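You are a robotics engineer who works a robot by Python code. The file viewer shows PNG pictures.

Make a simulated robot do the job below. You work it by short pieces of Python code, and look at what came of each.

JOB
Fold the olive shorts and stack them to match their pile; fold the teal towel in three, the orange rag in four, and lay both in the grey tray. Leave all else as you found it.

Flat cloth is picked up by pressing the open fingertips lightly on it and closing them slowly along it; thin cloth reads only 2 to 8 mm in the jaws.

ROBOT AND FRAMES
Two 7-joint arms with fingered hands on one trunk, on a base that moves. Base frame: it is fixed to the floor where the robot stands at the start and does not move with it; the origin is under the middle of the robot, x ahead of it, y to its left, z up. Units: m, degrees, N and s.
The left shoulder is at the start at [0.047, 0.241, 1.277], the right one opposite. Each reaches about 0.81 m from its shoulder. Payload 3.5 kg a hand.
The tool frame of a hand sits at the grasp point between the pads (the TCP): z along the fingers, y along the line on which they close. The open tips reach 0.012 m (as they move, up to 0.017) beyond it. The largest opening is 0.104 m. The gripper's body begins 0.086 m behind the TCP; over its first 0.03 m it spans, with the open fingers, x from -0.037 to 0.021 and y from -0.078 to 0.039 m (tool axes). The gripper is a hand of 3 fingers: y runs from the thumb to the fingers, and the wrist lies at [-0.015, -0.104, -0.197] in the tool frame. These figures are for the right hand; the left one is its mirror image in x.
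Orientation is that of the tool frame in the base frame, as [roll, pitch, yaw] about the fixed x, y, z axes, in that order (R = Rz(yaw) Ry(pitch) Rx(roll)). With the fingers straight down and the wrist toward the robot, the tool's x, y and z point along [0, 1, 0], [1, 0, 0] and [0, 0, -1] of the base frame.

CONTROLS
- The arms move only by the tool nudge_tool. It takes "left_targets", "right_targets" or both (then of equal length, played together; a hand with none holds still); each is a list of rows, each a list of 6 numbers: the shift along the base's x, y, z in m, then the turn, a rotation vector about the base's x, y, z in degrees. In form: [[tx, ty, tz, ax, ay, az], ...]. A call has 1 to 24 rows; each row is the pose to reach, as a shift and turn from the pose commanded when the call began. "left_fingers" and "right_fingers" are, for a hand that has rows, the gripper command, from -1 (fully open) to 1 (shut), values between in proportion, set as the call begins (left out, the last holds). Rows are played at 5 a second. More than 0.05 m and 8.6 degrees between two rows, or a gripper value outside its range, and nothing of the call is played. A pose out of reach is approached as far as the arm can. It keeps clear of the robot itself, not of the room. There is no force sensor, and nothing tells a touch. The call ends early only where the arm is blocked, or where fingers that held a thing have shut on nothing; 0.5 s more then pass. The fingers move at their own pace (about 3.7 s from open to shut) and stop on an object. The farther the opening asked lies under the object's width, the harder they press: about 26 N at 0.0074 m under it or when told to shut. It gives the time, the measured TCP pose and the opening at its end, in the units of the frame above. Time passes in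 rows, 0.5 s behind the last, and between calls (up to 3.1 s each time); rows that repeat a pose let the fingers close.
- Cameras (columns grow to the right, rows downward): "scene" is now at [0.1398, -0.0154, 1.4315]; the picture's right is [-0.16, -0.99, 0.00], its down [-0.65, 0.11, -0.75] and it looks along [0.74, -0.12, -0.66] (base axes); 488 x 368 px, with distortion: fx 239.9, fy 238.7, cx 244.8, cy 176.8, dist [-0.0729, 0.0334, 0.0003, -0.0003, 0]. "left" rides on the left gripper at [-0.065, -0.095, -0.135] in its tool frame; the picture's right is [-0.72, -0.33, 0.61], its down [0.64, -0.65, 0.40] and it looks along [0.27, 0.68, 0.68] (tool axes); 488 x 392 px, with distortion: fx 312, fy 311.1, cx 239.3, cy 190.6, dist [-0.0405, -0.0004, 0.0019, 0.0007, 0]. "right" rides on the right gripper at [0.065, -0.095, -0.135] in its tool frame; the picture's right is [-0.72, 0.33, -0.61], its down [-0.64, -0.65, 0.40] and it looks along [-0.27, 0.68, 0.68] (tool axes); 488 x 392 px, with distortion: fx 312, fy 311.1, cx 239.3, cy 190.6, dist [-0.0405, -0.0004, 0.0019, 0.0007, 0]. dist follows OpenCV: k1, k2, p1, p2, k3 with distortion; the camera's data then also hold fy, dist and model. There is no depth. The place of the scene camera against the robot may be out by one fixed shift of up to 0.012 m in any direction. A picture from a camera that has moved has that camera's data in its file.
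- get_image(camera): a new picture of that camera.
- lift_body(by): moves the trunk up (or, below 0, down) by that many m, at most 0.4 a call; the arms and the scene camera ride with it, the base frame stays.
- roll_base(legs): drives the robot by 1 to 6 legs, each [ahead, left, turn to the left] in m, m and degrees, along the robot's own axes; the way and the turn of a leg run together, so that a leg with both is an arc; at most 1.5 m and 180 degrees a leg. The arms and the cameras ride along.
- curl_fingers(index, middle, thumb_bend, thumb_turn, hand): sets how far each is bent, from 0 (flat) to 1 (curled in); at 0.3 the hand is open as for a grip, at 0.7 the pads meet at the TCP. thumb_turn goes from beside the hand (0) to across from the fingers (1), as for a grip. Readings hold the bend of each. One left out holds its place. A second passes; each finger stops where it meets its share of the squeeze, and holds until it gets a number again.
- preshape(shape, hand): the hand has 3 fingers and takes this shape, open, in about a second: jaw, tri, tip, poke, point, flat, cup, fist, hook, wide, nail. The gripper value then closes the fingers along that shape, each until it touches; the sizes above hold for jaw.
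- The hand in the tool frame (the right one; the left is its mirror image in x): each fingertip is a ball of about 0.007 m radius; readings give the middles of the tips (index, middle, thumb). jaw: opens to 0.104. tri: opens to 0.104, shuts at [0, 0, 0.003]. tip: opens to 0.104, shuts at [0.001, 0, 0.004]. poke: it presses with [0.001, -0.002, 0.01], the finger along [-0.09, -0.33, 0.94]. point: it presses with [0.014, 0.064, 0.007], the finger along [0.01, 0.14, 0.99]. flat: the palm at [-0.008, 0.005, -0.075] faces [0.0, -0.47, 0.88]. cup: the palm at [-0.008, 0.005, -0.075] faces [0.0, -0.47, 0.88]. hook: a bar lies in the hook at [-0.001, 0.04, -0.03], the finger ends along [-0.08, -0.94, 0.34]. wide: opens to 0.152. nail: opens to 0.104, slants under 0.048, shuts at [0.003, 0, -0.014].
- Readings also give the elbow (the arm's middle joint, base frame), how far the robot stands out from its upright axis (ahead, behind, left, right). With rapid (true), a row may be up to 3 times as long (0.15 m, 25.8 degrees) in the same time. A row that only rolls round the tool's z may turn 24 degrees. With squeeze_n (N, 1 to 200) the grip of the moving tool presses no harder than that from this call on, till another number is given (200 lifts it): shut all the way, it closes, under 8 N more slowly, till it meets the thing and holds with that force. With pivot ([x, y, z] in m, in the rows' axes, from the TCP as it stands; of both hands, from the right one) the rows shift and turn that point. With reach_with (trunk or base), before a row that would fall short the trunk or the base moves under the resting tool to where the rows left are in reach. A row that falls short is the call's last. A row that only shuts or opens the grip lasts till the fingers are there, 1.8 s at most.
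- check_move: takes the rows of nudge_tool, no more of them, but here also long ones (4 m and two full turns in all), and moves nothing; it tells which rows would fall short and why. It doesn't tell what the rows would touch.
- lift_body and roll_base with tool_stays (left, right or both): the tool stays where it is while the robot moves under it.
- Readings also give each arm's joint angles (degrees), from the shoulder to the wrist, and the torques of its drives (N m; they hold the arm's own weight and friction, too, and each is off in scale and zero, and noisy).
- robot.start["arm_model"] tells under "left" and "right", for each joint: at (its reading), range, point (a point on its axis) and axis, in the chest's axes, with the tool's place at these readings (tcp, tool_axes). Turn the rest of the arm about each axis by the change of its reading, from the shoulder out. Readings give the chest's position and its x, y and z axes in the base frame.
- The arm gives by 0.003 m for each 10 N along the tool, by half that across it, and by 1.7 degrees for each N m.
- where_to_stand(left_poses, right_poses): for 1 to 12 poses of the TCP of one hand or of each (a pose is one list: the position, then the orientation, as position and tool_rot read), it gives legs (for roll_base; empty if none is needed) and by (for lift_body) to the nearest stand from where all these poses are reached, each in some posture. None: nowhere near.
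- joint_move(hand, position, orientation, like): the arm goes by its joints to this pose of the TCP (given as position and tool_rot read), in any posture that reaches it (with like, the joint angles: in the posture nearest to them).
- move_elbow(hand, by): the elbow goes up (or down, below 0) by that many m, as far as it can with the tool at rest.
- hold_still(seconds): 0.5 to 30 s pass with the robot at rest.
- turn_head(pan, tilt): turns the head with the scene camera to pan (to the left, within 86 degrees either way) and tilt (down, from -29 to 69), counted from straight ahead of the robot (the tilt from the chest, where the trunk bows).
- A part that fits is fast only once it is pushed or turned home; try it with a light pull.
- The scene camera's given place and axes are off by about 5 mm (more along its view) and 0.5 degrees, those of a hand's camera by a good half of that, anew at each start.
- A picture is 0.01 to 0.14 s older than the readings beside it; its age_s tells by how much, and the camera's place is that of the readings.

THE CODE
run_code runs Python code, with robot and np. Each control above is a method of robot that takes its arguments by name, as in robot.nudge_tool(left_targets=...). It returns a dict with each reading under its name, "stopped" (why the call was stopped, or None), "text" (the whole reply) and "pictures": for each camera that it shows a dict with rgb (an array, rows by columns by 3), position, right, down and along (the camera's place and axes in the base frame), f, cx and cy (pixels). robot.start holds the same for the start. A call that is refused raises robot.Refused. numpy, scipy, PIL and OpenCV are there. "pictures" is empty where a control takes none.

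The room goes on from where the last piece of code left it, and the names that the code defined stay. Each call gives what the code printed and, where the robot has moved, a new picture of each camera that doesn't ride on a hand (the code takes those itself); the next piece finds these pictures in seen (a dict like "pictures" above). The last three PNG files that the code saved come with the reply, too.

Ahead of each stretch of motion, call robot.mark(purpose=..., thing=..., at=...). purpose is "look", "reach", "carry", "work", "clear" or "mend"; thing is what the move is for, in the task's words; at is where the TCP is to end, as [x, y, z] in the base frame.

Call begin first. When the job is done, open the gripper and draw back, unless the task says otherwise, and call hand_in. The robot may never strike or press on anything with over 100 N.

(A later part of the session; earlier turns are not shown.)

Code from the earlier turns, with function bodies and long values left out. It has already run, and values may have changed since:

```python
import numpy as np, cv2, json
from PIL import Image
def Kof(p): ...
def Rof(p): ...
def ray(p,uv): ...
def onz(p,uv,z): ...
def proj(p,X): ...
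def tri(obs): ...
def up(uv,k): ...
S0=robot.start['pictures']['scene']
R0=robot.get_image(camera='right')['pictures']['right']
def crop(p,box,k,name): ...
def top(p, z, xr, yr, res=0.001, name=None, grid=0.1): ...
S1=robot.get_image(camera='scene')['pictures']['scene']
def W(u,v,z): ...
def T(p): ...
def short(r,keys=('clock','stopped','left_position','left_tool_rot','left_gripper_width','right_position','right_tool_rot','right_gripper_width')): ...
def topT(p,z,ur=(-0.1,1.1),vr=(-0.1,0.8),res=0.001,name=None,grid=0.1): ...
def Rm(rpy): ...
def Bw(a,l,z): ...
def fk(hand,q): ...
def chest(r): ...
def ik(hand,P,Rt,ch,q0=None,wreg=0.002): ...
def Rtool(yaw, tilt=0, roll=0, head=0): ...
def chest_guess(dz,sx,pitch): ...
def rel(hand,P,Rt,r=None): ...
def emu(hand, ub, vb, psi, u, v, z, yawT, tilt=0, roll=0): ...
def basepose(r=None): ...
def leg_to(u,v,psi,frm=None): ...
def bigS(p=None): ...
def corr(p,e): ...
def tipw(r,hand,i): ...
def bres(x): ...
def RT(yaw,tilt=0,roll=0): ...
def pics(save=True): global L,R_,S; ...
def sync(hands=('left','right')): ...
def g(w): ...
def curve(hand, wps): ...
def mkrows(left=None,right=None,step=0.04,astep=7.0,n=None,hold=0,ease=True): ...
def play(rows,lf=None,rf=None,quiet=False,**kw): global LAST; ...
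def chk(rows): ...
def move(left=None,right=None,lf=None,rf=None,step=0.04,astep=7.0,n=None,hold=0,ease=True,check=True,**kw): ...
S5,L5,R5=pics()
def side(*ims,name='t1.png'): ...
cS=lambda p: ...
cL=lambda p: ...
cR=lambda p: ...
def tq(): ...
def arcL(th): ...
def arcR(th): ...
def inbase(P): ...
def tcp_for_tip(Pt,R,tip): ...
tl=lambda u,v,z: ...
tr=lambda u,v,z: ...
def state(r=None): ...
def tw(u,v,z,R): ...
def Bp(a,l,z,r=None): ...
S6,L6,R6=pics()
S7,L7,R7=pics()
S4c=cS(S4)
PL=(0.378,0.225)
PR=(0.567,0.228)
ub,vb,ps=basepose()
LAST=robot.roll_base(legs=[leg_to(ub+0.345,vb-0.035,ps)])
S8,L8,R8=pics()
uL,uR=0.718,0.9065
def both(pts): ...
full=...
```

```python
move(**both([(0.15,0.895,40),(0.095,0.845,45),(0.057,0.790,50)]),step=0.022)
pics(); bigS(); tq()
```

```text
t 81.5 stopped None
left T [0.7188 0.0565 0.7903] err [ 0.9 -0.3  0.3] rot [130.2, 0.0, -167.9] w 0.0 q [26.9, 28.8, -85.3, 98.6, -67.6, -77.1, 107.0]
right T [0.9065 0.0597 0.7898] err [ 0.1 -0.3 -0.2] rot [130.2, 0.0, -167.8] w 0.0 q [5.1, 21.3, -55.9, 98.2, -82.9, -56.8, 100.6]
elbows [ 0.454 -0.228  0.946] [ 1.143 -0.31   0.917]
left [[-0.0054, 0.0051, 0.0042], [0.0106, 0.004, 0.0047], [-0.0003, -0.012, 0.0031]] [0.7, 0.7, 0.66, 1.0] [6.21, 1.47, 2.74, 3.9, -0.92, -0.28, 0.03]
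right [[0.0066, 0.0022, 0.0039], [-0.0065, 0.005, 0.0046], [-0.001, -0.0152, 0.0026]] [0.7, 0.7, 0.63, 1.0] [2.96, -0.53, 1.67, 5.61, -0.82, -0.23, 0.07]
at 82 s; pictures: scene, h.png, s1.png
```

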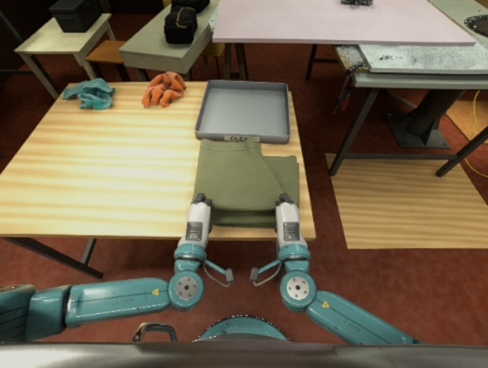

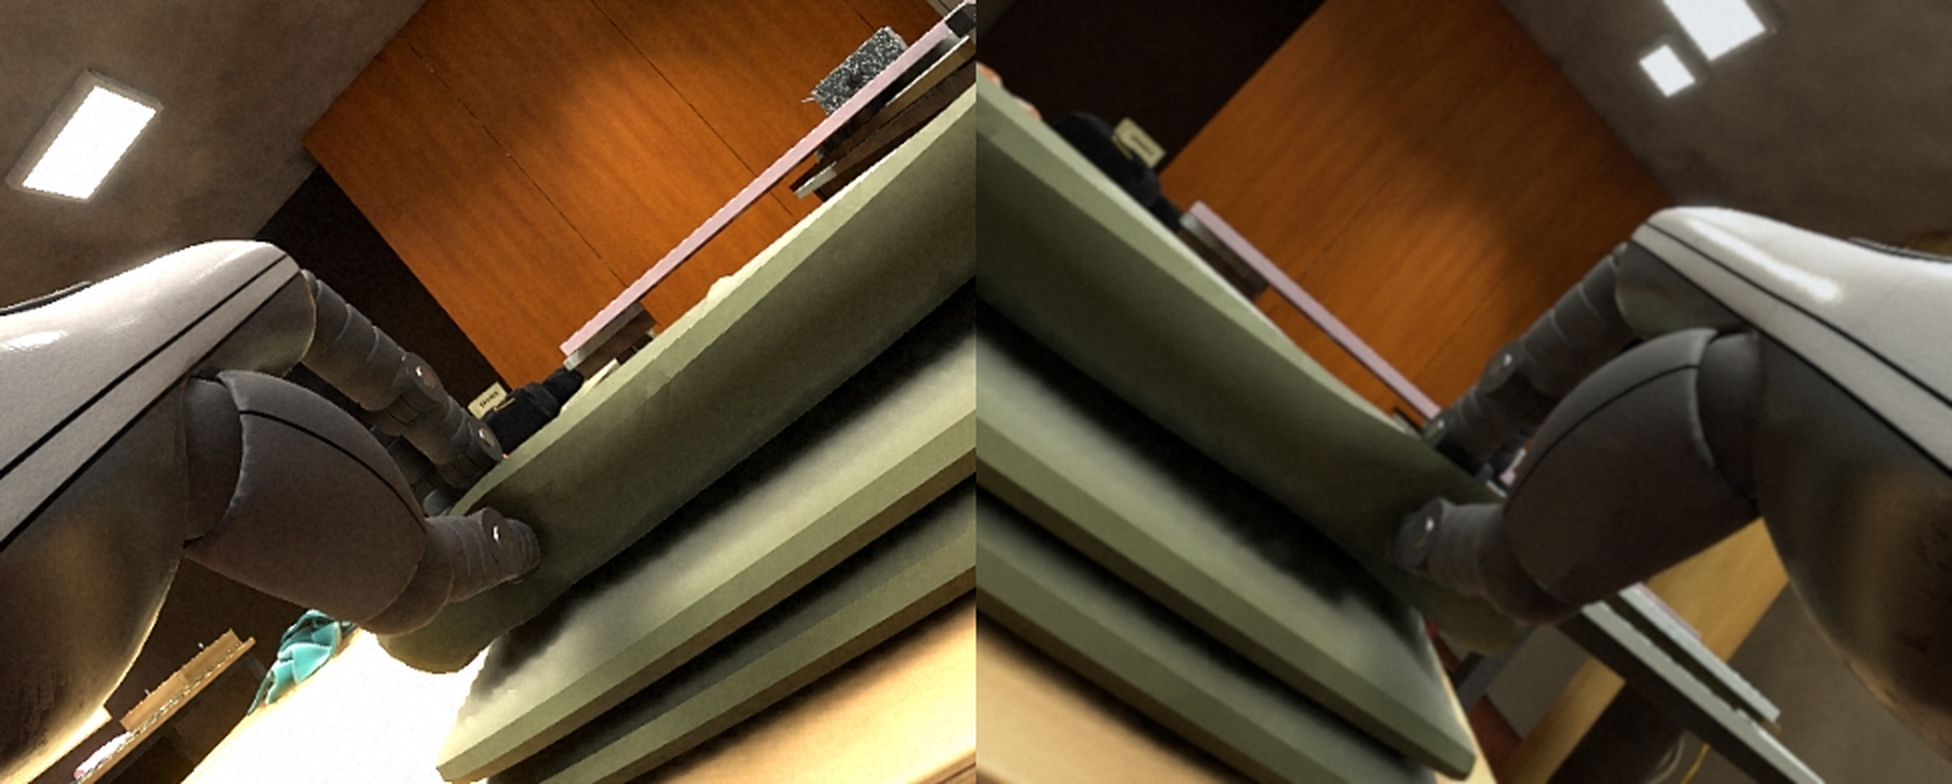

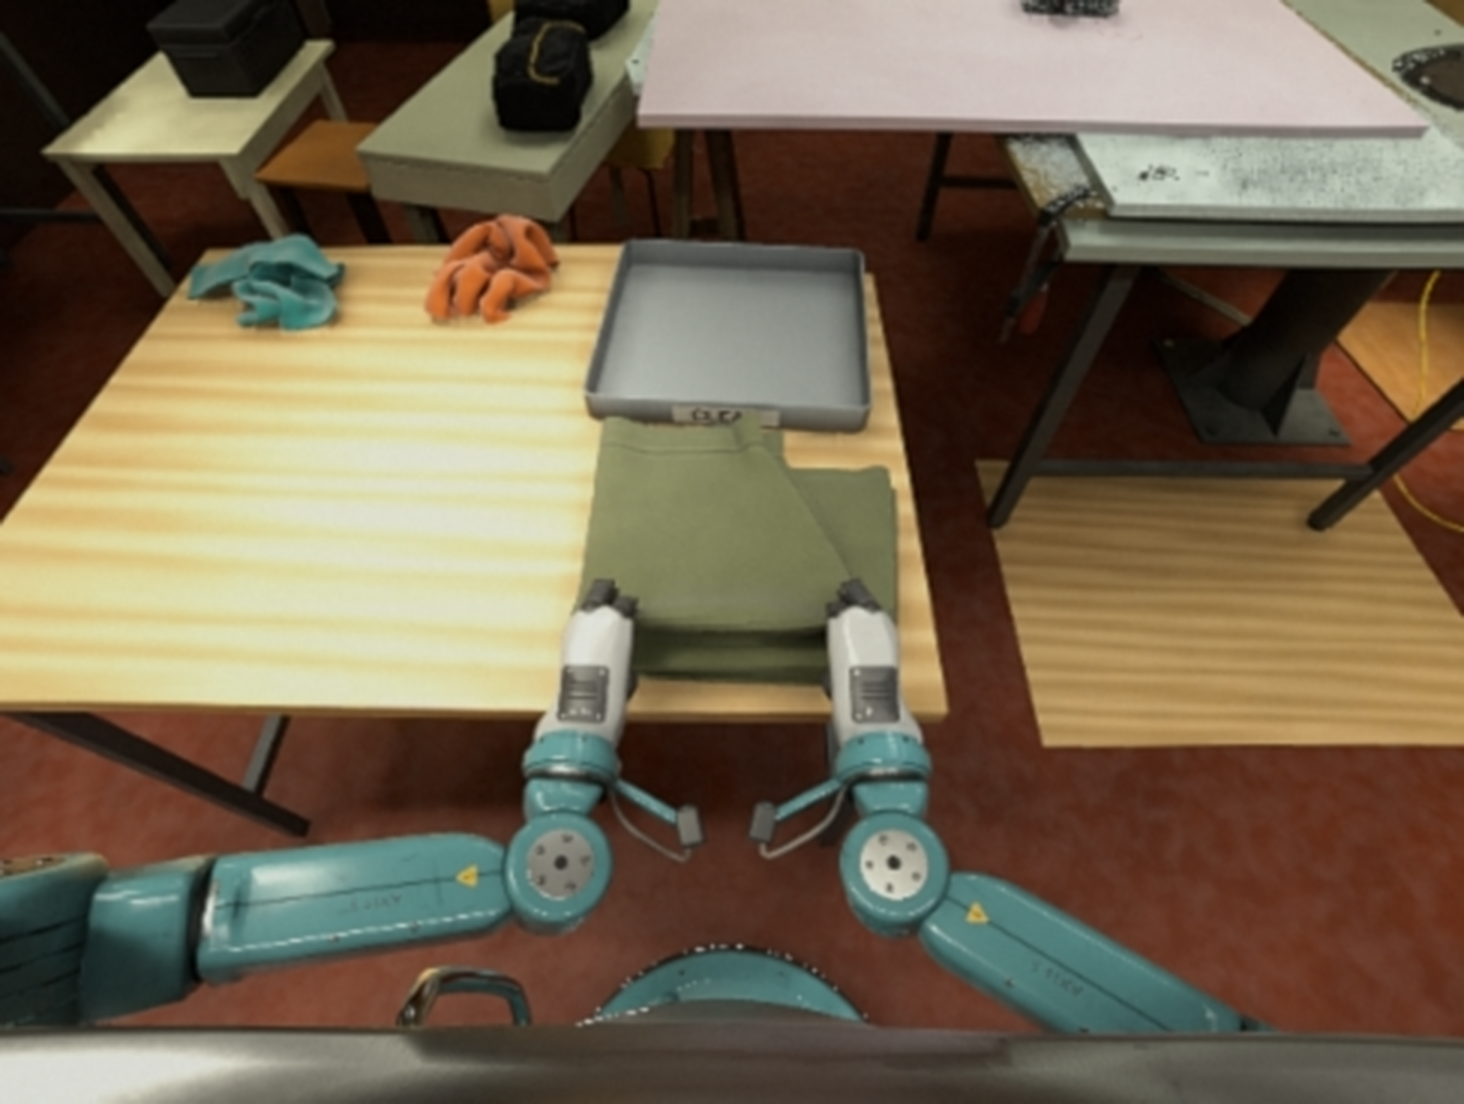

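```python
print('pile',[T(onz(S8,up(a,3),z))[:2].round(3).tolist() for a,z in [((603,445),.746),((776,445),.745),((872,496),.74),((581,663),.748),((730,668),.75),((882,668),.75)]])
print('mine',[T(onz(S,up(a,3),z))[:2].round(3).tolist() for a,z in [((605,418),.765),((690,427),.755),((781,431),.75),((888,467),.748),((730,632),.803)]])
print('crest',tri([(S,up((730,630),3)),(L,up((860,215),2))]))
```

```text
pile [[0.662, 0.302], [0.854, 0.306], [0.955, 0.24], [0.674, 0.038], [0.808, 0.035], [0.944, 0.037]]
mine [[0.664, 0.325], [0.758, 0.322], [0.86, 0.322], [0.975, 0.273], [0.809, 0.044]]
crest (array([ 1.45465588, -0.65611058,  0.79015974]), [0.0118, 0.0118])
at 82 s; pictures: none, as the robot has not moved
```

```python
uL-=0.003;uR-=0.003
move(**both([(0.043,0.785,50)]),n=3,quiet=True)
robot.mark(purpose='clear',thing='olive shorts on the pile',at=list(W(uR,0.0,0.79)))
rows=mkrows(**both([(0.041,0.787,50),(0.036,0.789,50)]),n=6,ease=False); 
r2=mkrows(**both([(0.0,0.792,50)]),n=3)
rows={h:rows[h]+r2[h] for h in rows}
for h in rows:
    a=np.array(rows[h][5]); b=np.array(rows[h][-1])
    rows[h]=rows[h][:6]+[list(a+(b-a)*s) for s in (0.3,0.7,1.0)]
if 'fall short' not in chk(rows): play(rows,lf=g(0.045),rf=g(0.045))
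pics(); bigS()
```

```text
9 rows: every row is in reach
left fingertips at the last pose, as now bent (base frame): [[1.367, -0.718, 0.793], [1.351, -0.721, 0.792], [1.363, -0.73, 0.781]]
right fingertips at the last pose, as now bent (base frame): [[1.539, -0.679, 0.791], [1.55, -0.674, 0.793], [1.548, -0.689, 0.779]]
t 85.3 stopped None
left T [ 7.151e-01 -6.000e-04  7.924e-01] err [ 0.2 -0.6  0.4] rot [130.2, 0.0, -167.9] w 0.0458 q [21.9, 31.2, -89.0, 104.3, -72.7, -83.1, 105.8]
right T [0.9039 0.0028 0.7921] err [ 0.4 -0.1  0.1] rot [129.8, 0.1, -167.9] w 0.0454 q [-1.7, 23.3, -58.9, 103.0, -89.0, -61.5, 101.5]
elbows [ 0.442 -0.254  0.944] [ 1.153 -0.345  0.922]
at 85 s; pictures: scene, h.png, s1.png
```

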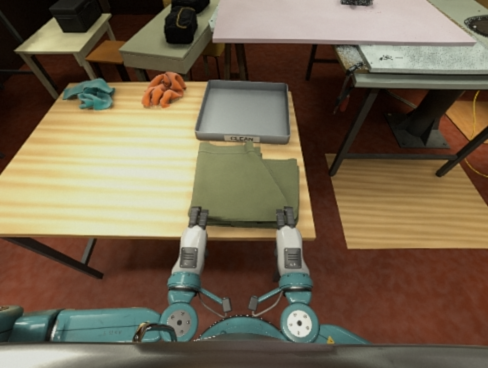

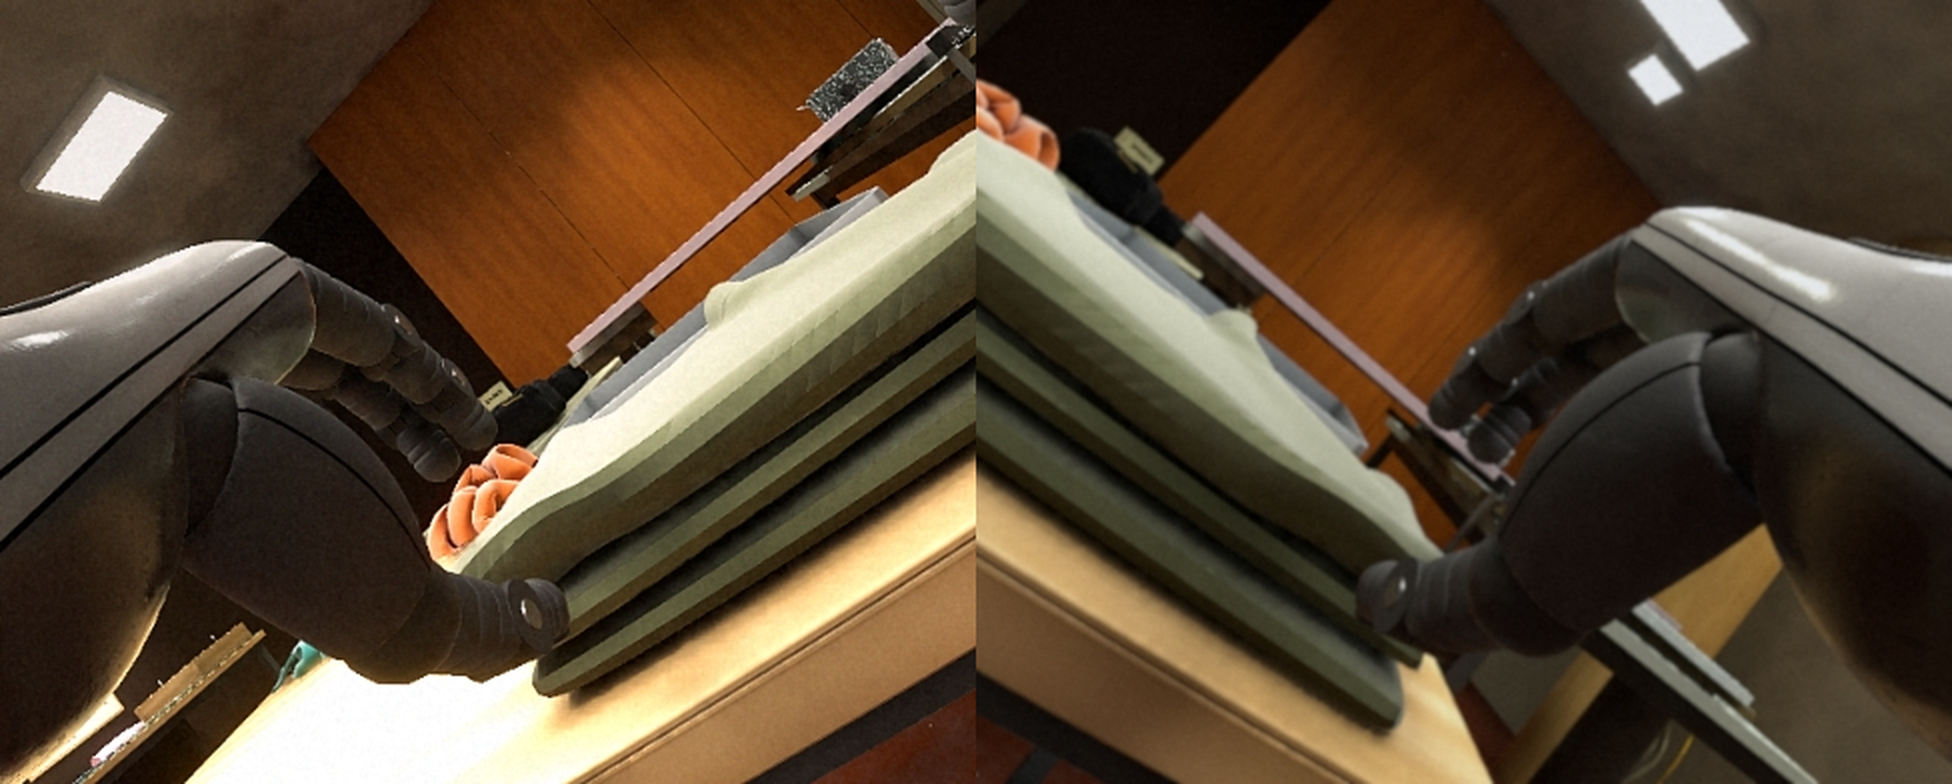

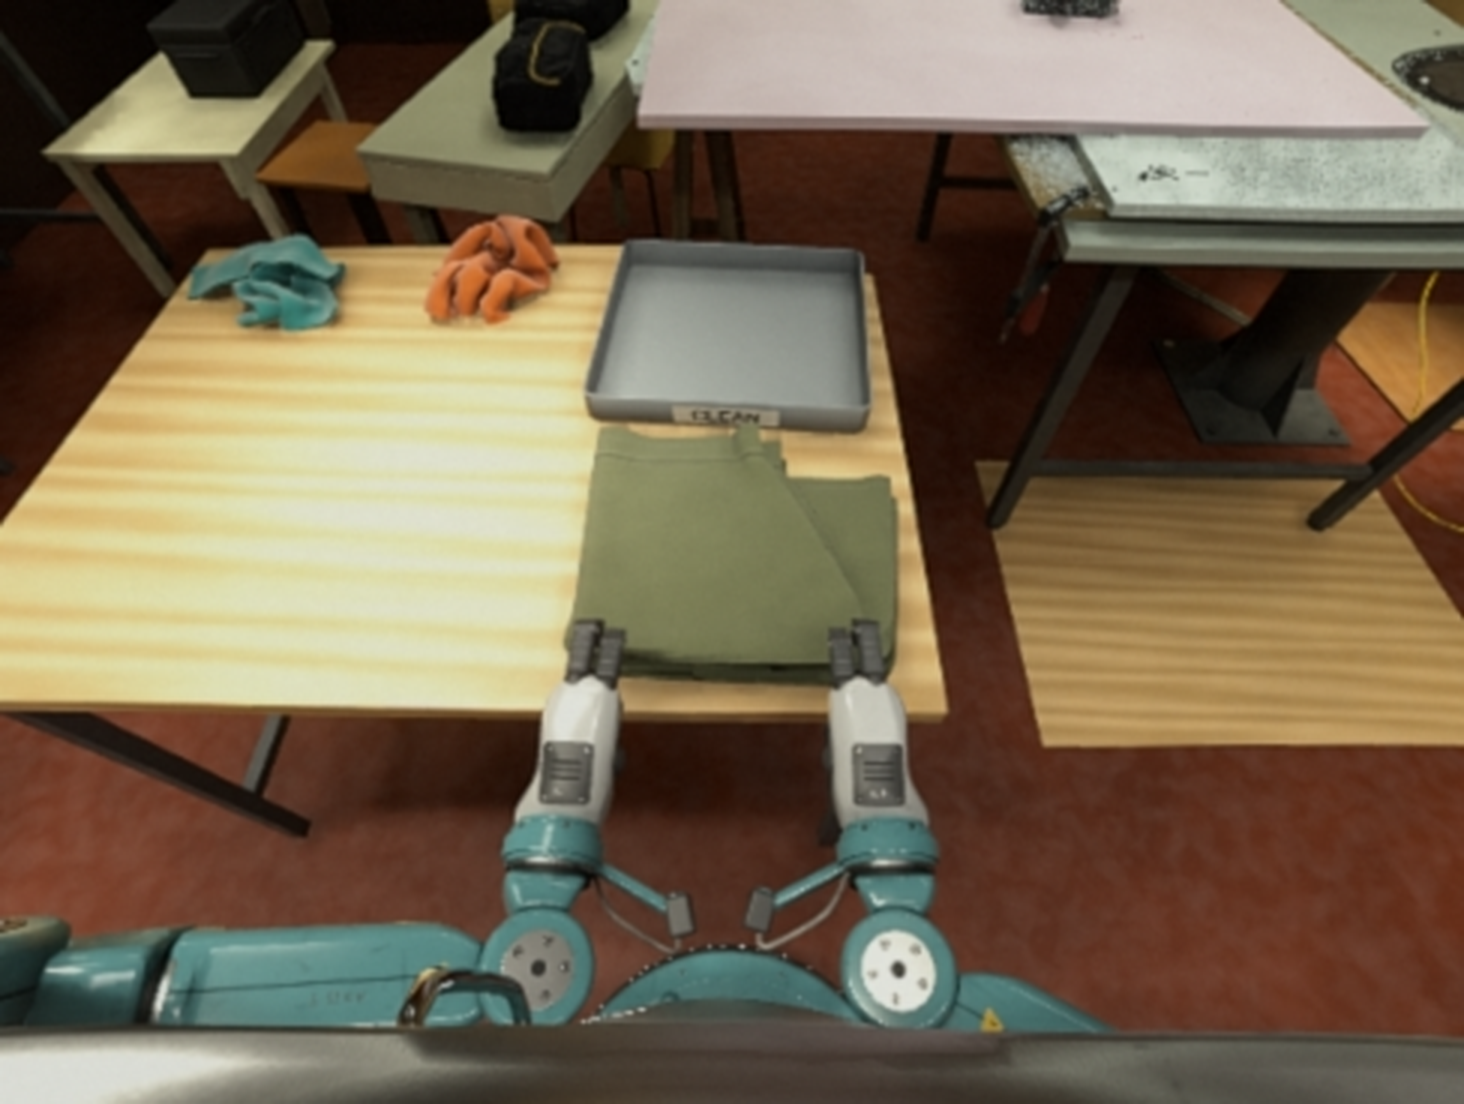

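```python
S9=S
def cropim(p,box,k): 
    im=Image.fromarray(p['rgb']).crop(box); return np.array(im.resize((im.width*k,im.height*k),Image.LANCZOS))
def gam(im,gm=0.7): return (255*(im/255.)**gm).astype(np.uint8)
side(gam(cropim(R0,(75,40,240,200),5)),gam(cropim(L6,(225,230,410,390),5)),name='a.png')
side(gam(cropim(L5,(20,272,235,392),5)),gam(cropim(L7,(170,60,290,180),5)),name='b.png')
side(gam(cropim(S6,(80,165,170,260),9)),gam(cropim(S1,(80,195,165,290),9)),name='c.png')
```

```text
at 85 s; pictures: a.png, b.png, c.png
```

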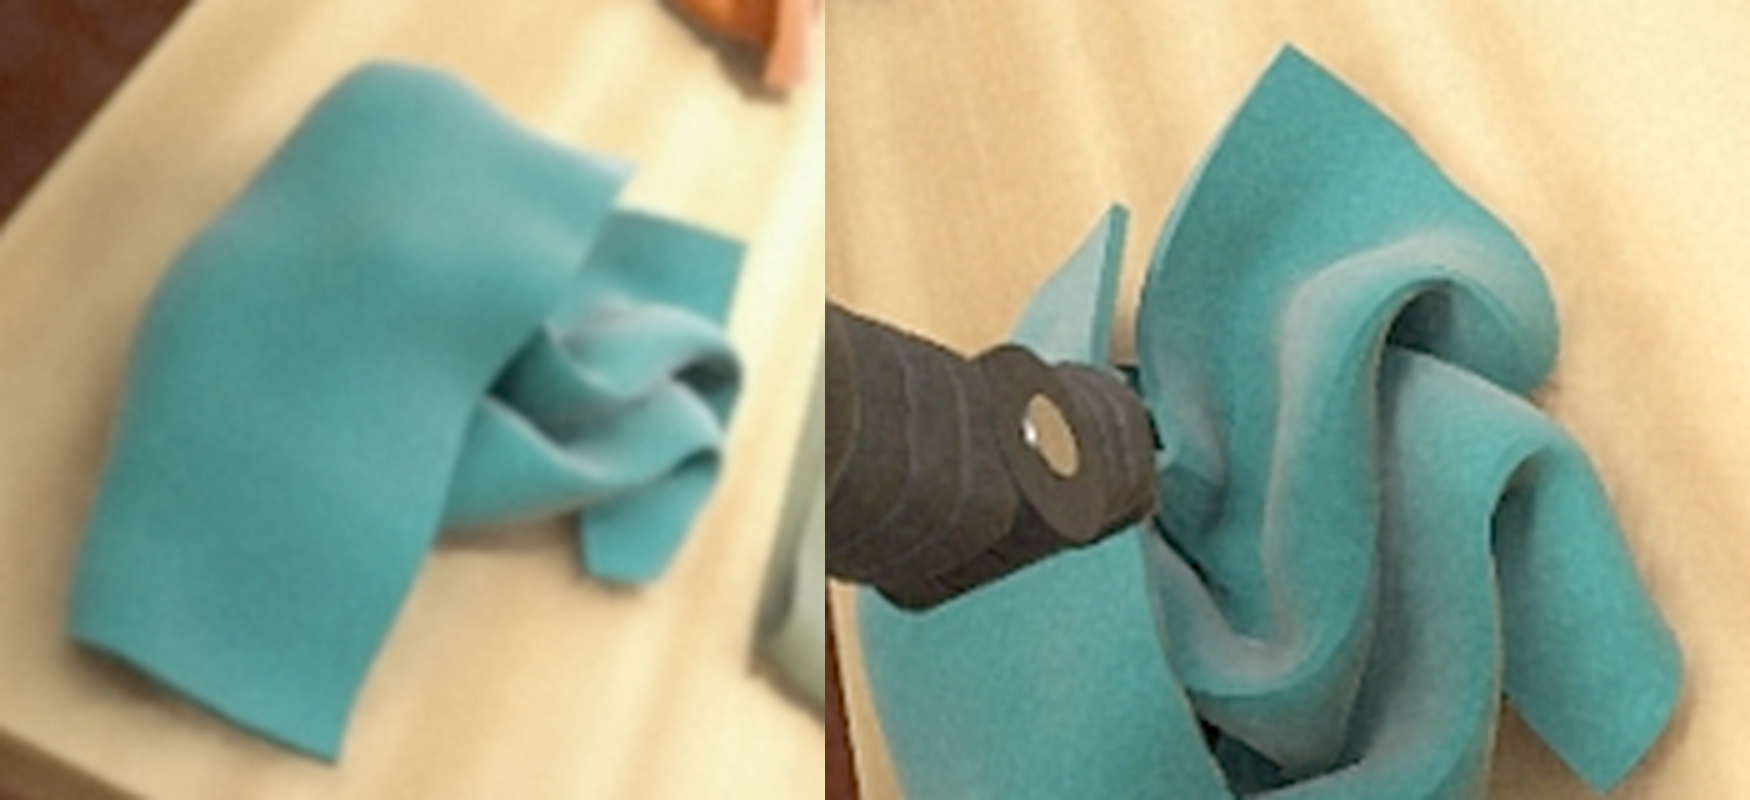

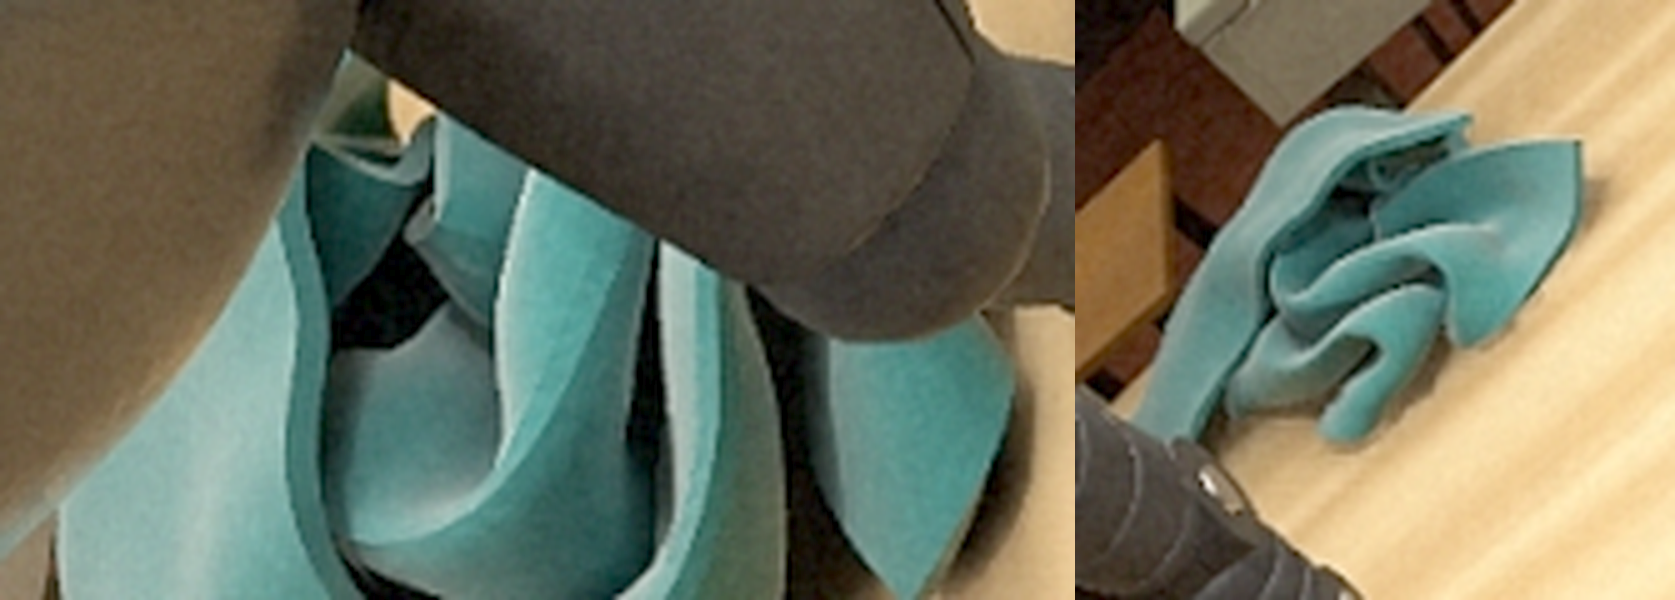

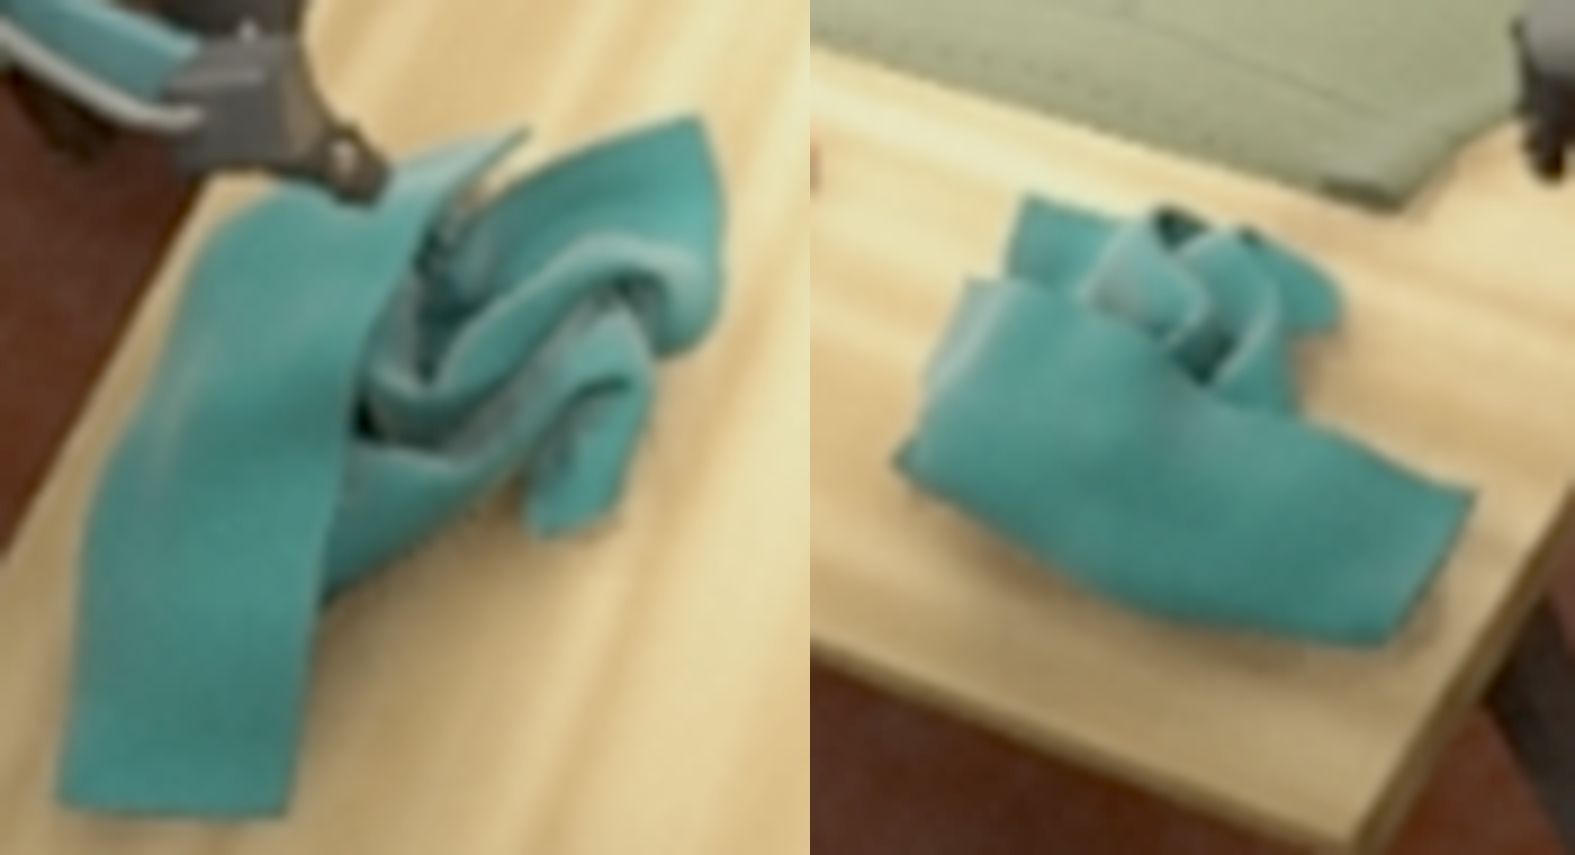

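```python
R0c=cR(R0);S0c=cS(S0);S1c=cS(S1)
def cp(box,k,x,y,off=0): return (box[0]+(x-off+.5)/k-.5,box[1]+(y+.5)/k-.5)
bR0=(75,40);bL6=(225,230);bL7=(170,60);bS6=(80,165);bS1=(80,195)
for n,o in [('A',[(R0c,cp(bR0,5,336,762)),(S6,cp(bS6,9,290,815)),(S1c,cp(bS1,9,1478,492,810)),(S7,up((420,314),3))]),
 ('A2',[(R0c,cp(bR0,5,70,635)),(S6,cp(bS6,9,57,805)),(S1c,cp(bS1,9,1385,645,810)),(S7,up((419,283),3))]),
 ('B',[(R0c,cp(bR0,5,635,165)),(S6,cp(bS6,9,528,128)),(S1c,cp(bS1,9,967,278,810)),(L6,cp(bL6,5,1120,205,825)),(L7,cp(bL7,5,1473,115,1075))]),
 ('C',[(R0c,cp(bR0,5,746,243)),(S6,cp(bS6,9,697,116)),(S1c,cp(bS1,9,1027,196,810)),(L6,cp(bL6,5,1287,43,825)),(L7,cp(bL7,5,1580,141,1075))]),
 ('D',[(R0c,cp(bR0,5,585,575)),(S6,cp(bS6,9,537,540)),(L6,cp(bL6,5,1607,793,825))])]:
    X,e=tri(o);print(n,T(X).round(4),e)
print('curl',[T(onz(S9,up(a,3),z)).round(3) for a,z in [((758,424),.782),((735,428),.78),((738,457),.765),((781,441),.75)]])
side(cropim(S9,(225,130,285,175),14),name='a.png')
side(gam(cropim(L6,(190,120,310,240),6)),gam(cropim(S4c,(130,110,195,170),12)),name='b.png')
```

```text
A [0.0293 0.5863 0.7265] [0.0014, 0.0009, 0.0023, 0.0035]
A2 [0.0184 0.65   0.7349] [0.0008, 0.0017, 0.0016, 0.0032]
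B [0.2499 0.5849 0.7589] [0.0019, 0.0039, 0.0018, 0.0021, 0.0047]
C [0.2723 0.5375 0.7449] [0.0028, 0.0039, 0.0009, 0.0012, 0.0046]
D [0.1208 0.5436 0.729 ] [0.0006, 0.0017, 0.0018]
curl [array([0.833, 0.303, 0.782]), array([0.809, 0.298, 0.78 ]), array([0.812, 0.27 , 0.765]), array([0.86 , 0.308, 0.75 ])]
at 85 s; pictures: a.png, b.png
```

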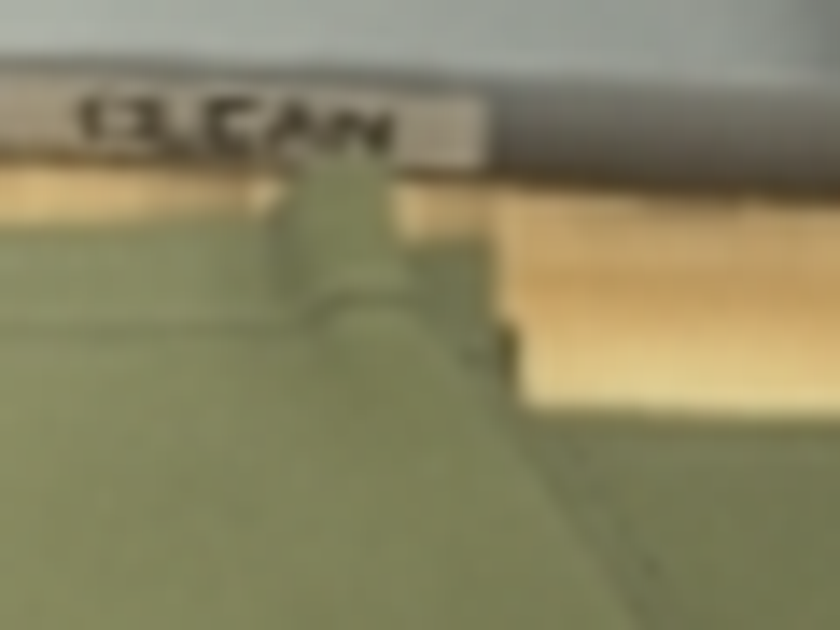

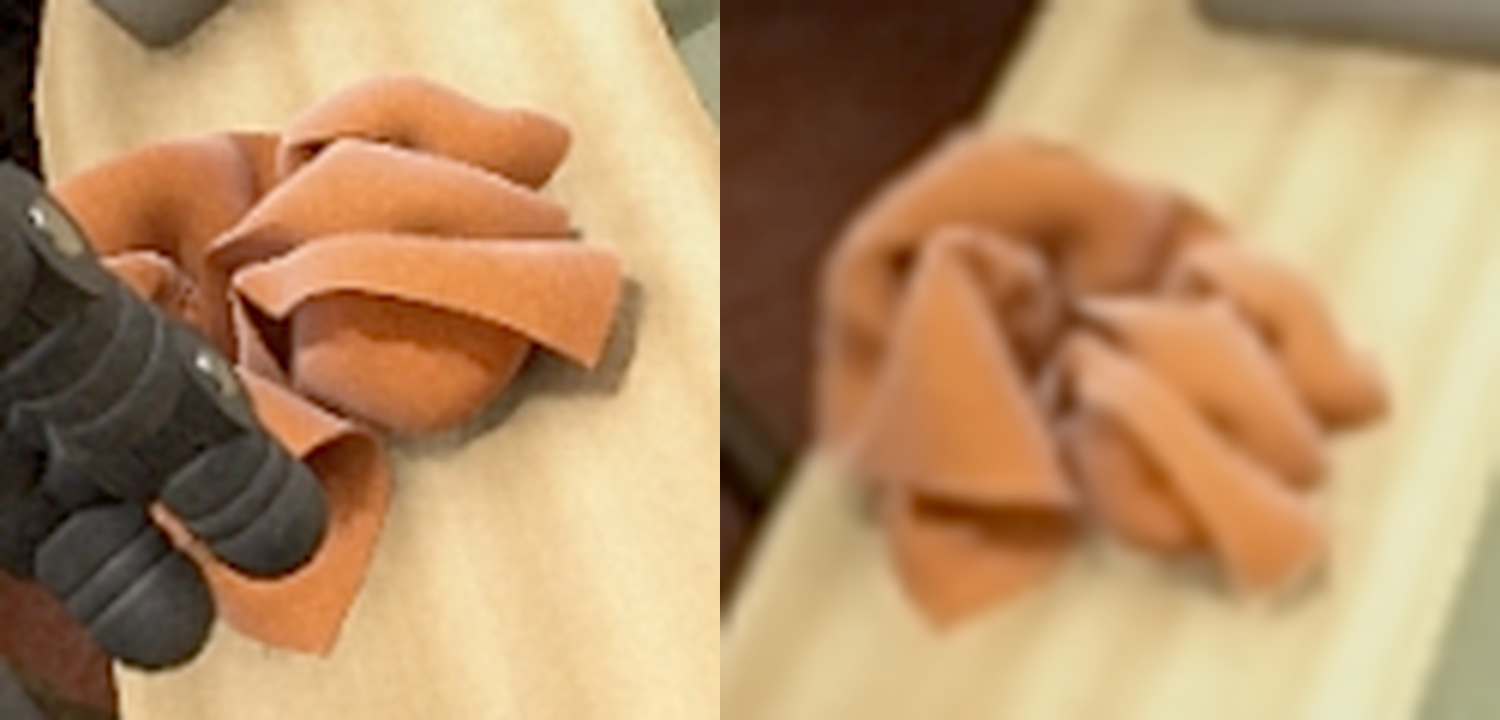

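```python
robot.mark(purpose='work',thing='olive shorts: smooth the waist corner flat',at=list(W(0.838,0.283,0.763)))
Rs=RT(108,15)
rows=mkrows(right=[(W(0.905,0.005,0.85),RT(92,42)),(W(0.82,0.20,0.85),RT(102,22)),(W(0.785,0.28,0.80),Rs),(W(0.785,0.283,0.773),Rs)],
 left=[(W(0.70,0.003,0.85),RT(90,42)),(W(0.62,0.04,0.90),RT(90,25)),(W(0.58,0.07,0.92),RT(90,18)),(W(0.575,0.075,0.92),RT(90,18))],step=0.045)
if 'fall short' not in chk(rows): play(rows,rf=g(0.0),lf=g(0.05))
pics(); 
```

```text
12 rows: every row is in reach
left fingertips at the last pose, as now bent (base frame): [[1.209, -0.651, 0.926], [1.192, -0.655, 0.926], [1.216, -0.709, 0.908]]
right fingertips at the last pose, as now bent (base frame): [[1.35, -0.411, 0.777], [1.365, -0.402, 0.777], [1.385, -0.459, 0.762]]
t 88.1 stopped None
left T [0.5748 0.0747 0.9204] err [-0.2 -0.3  0.4] rot [161.9, -0.1, -167.9] w 0.049 q [45.4, 63.7, -64.5, 135.9, 6.7, -70.7, 76.3]
right T [0.7852 0.2824 0.7736] err [ 0.3 -0.5  0.6] rot [164.7, 0.2, -149.9] w 0.0 q [59.1, -6.8, -63.1, 33.0, 8.2, -27.8, 45.3]
elbows [ 0.314 -0.219  1.092] [ 0.992 -0.076  1.035]
at 88 s; pictures: scene, h.png
```

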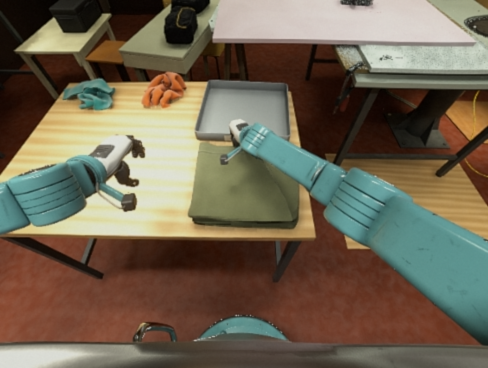

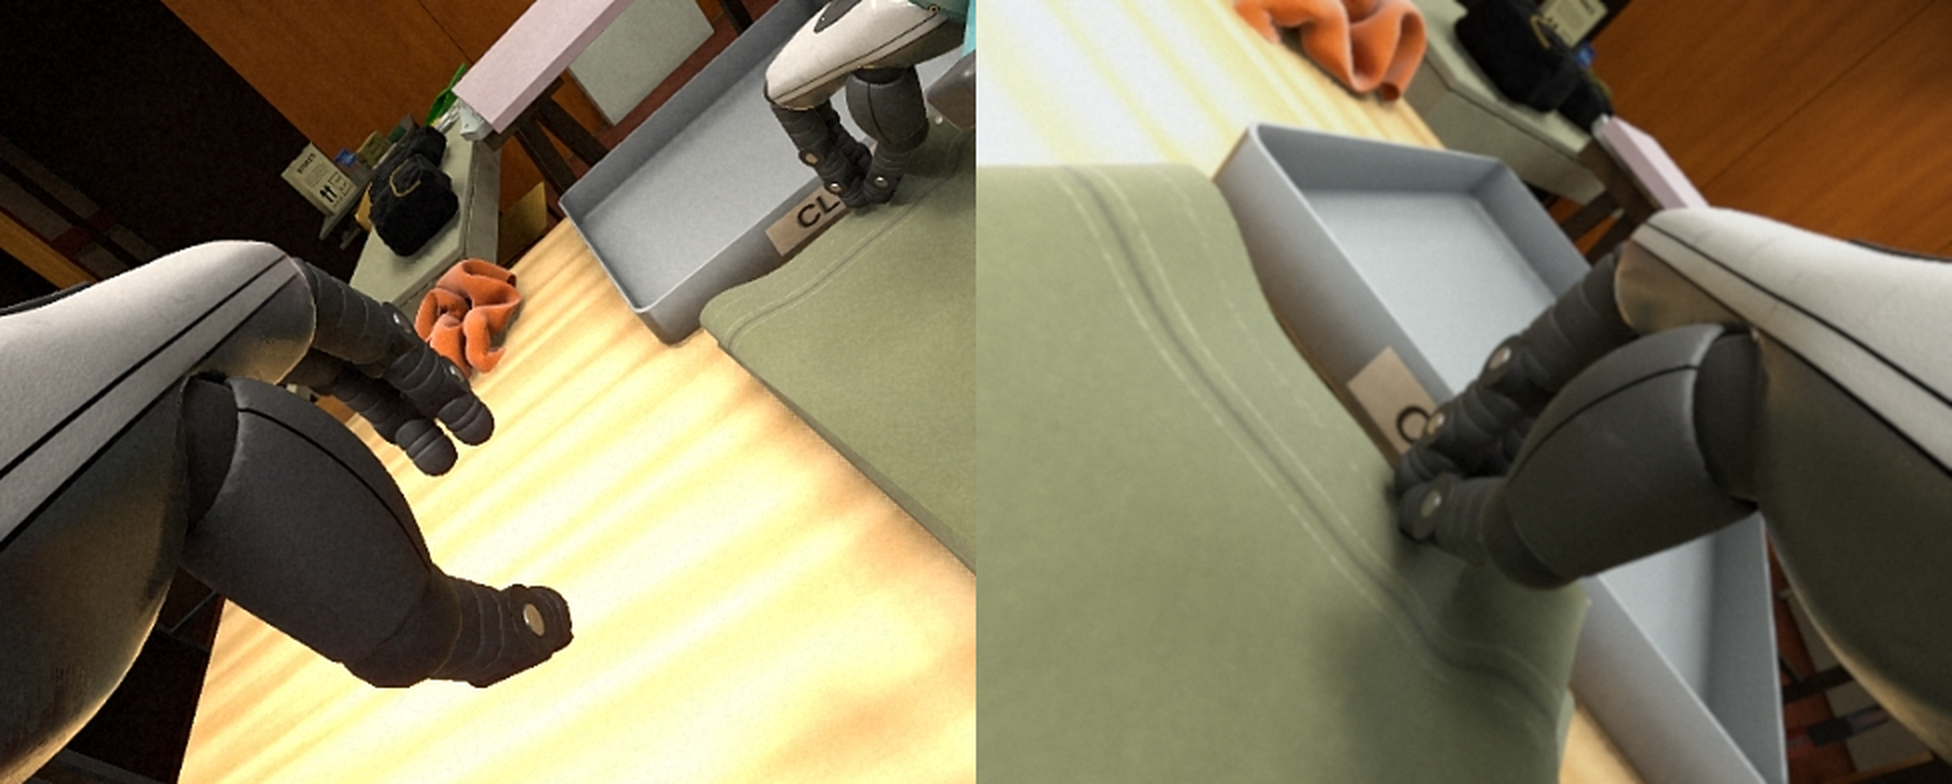

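```python
move(right=[(W(0.815,0.284,0.769),Rs),(W(0.835,0.285,0.766),Rs),(W(0.838,0.285,0.761),Rs)],step=0.012,hold=1)
move(right=[(W(0.842,0.28,0.80),Rs),(W(0.93,0.19,0.88),RT(100,15)),(W(1.03,0.09,0.92),RT(90,18))],rf=g(0.05),step=0.045)
pics(); side(cropim(S,(180,110,320,240),8),name='a.png')
```

```text
t 89.7 stopped None
left T [0.5744 0.0742 0.9203] err [-0.4 -0.9  0.3] rot [161.8, -0.1, -167.8] w 0.049 q [45.4, 63.7, -64.5, 135.9, 6.6, -70.7, 76.4]
right T [0.8353 0.285  0.7658] err [-2.6 -0.6  4.8] rot [164.7, -0.2, -149.6] w 0.0 q [58.0, 2.7, -66.5, 41.8, 14.3, -27.2, 43.8]
elbows [ 0.314 -0.219  1.092] [ 1.041 -0.076  1.025]
t 92.2 stopped None
left T [0.5748 0.0746 0.92  ] err [-0.1 -0.4  0. ] rot [161.9, -0.1, -167.9] w 0.049 q [45.4, 63.8, -64.5, 136.0, 6.7, -70.7, 76.3]
right T [1.0302 0.0898 0.9202] err [ 0.3 -0.1  0.2] rot [161.9, -0.2, -167.8] w 0.0496 q [37.2, 55.8, -53.6, 134.3, 5.9, -75.6, 69.5]
elbows [ 0.314 -0.219  1.091] [ 1.29  -0.204  1.052]
at 92 s; pictures: scene, h.png, a.png
```

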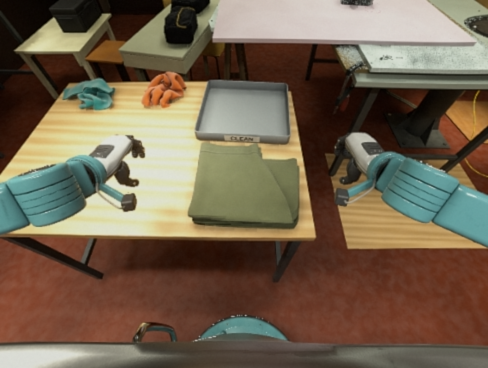

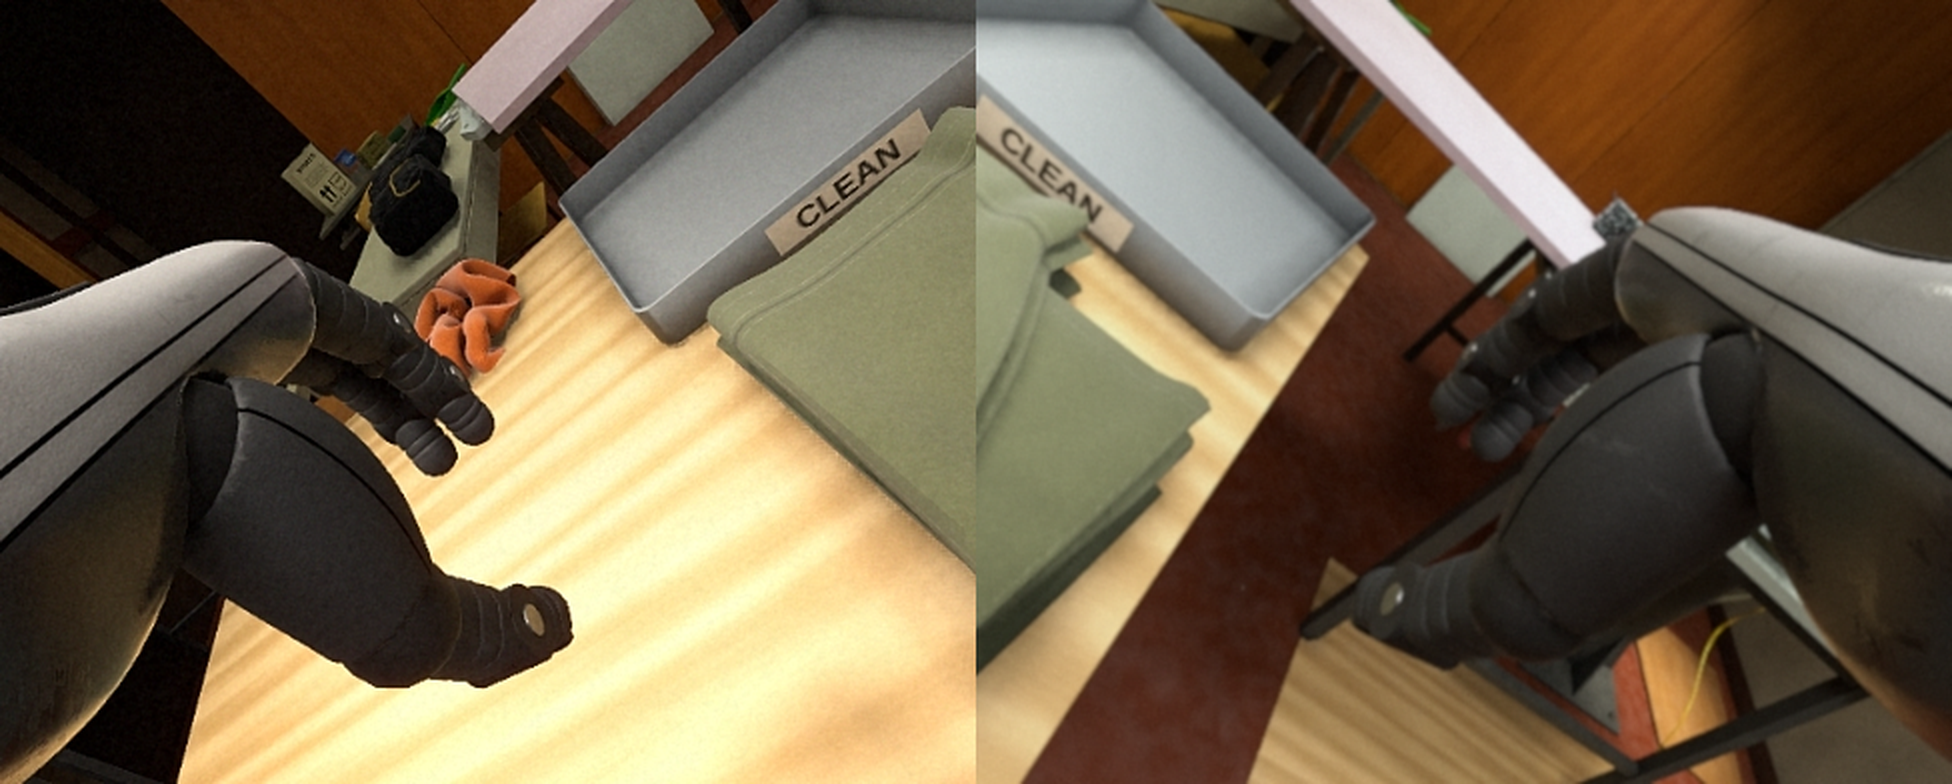

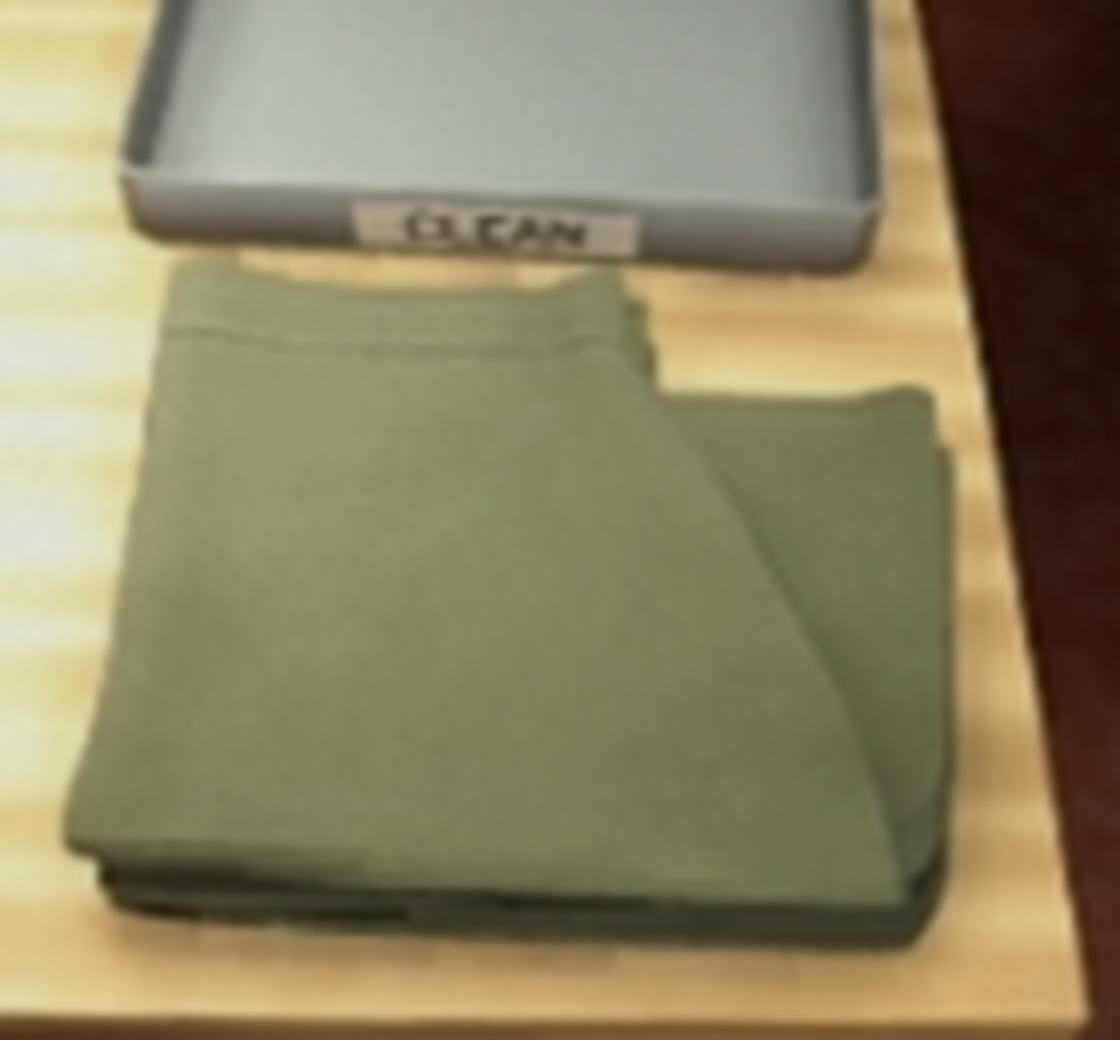

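```python
robot.mark(purpose='reach',thing='teal towel: the two corners of its free edge',at=list(W(0.235,0.59,0.77)))
LAST=robot.roll_base(legs=[leg_to(0.175,-0.225,90)]); sync(); state(); print(basepose())
S10,L10,R10=pics(); side(gam(cropim(S,(170,80,300,170),10)),name='a.png')
```

```text
t 95.7 stopped None
left T [-0.0645  0.2366  0.9195] err [0. 0. 0.] rot [161.9, 0.0, -168.0] w 0.049 q [45.4, 63.8, -64.5, 136.0, 6.7, -70.7, 76.3]
right T [0.3906 0.2503 0.92  ] err [0. 0. 0.] rot [162.0, -0.1, -168.0] w 0.0496 q [37.3, 55.7, -53.7, 134.3, 6.0, -75.7, 69.4]
elbows [-0.325 -0.058  1.092] [ 0.651 -0.045  1.052]
(np.float64(0.17635905899160495), np.float64(-0.22535856387454098), np.float64(90.5))
at 96 s; pictures: scene, h.png, a.png
```

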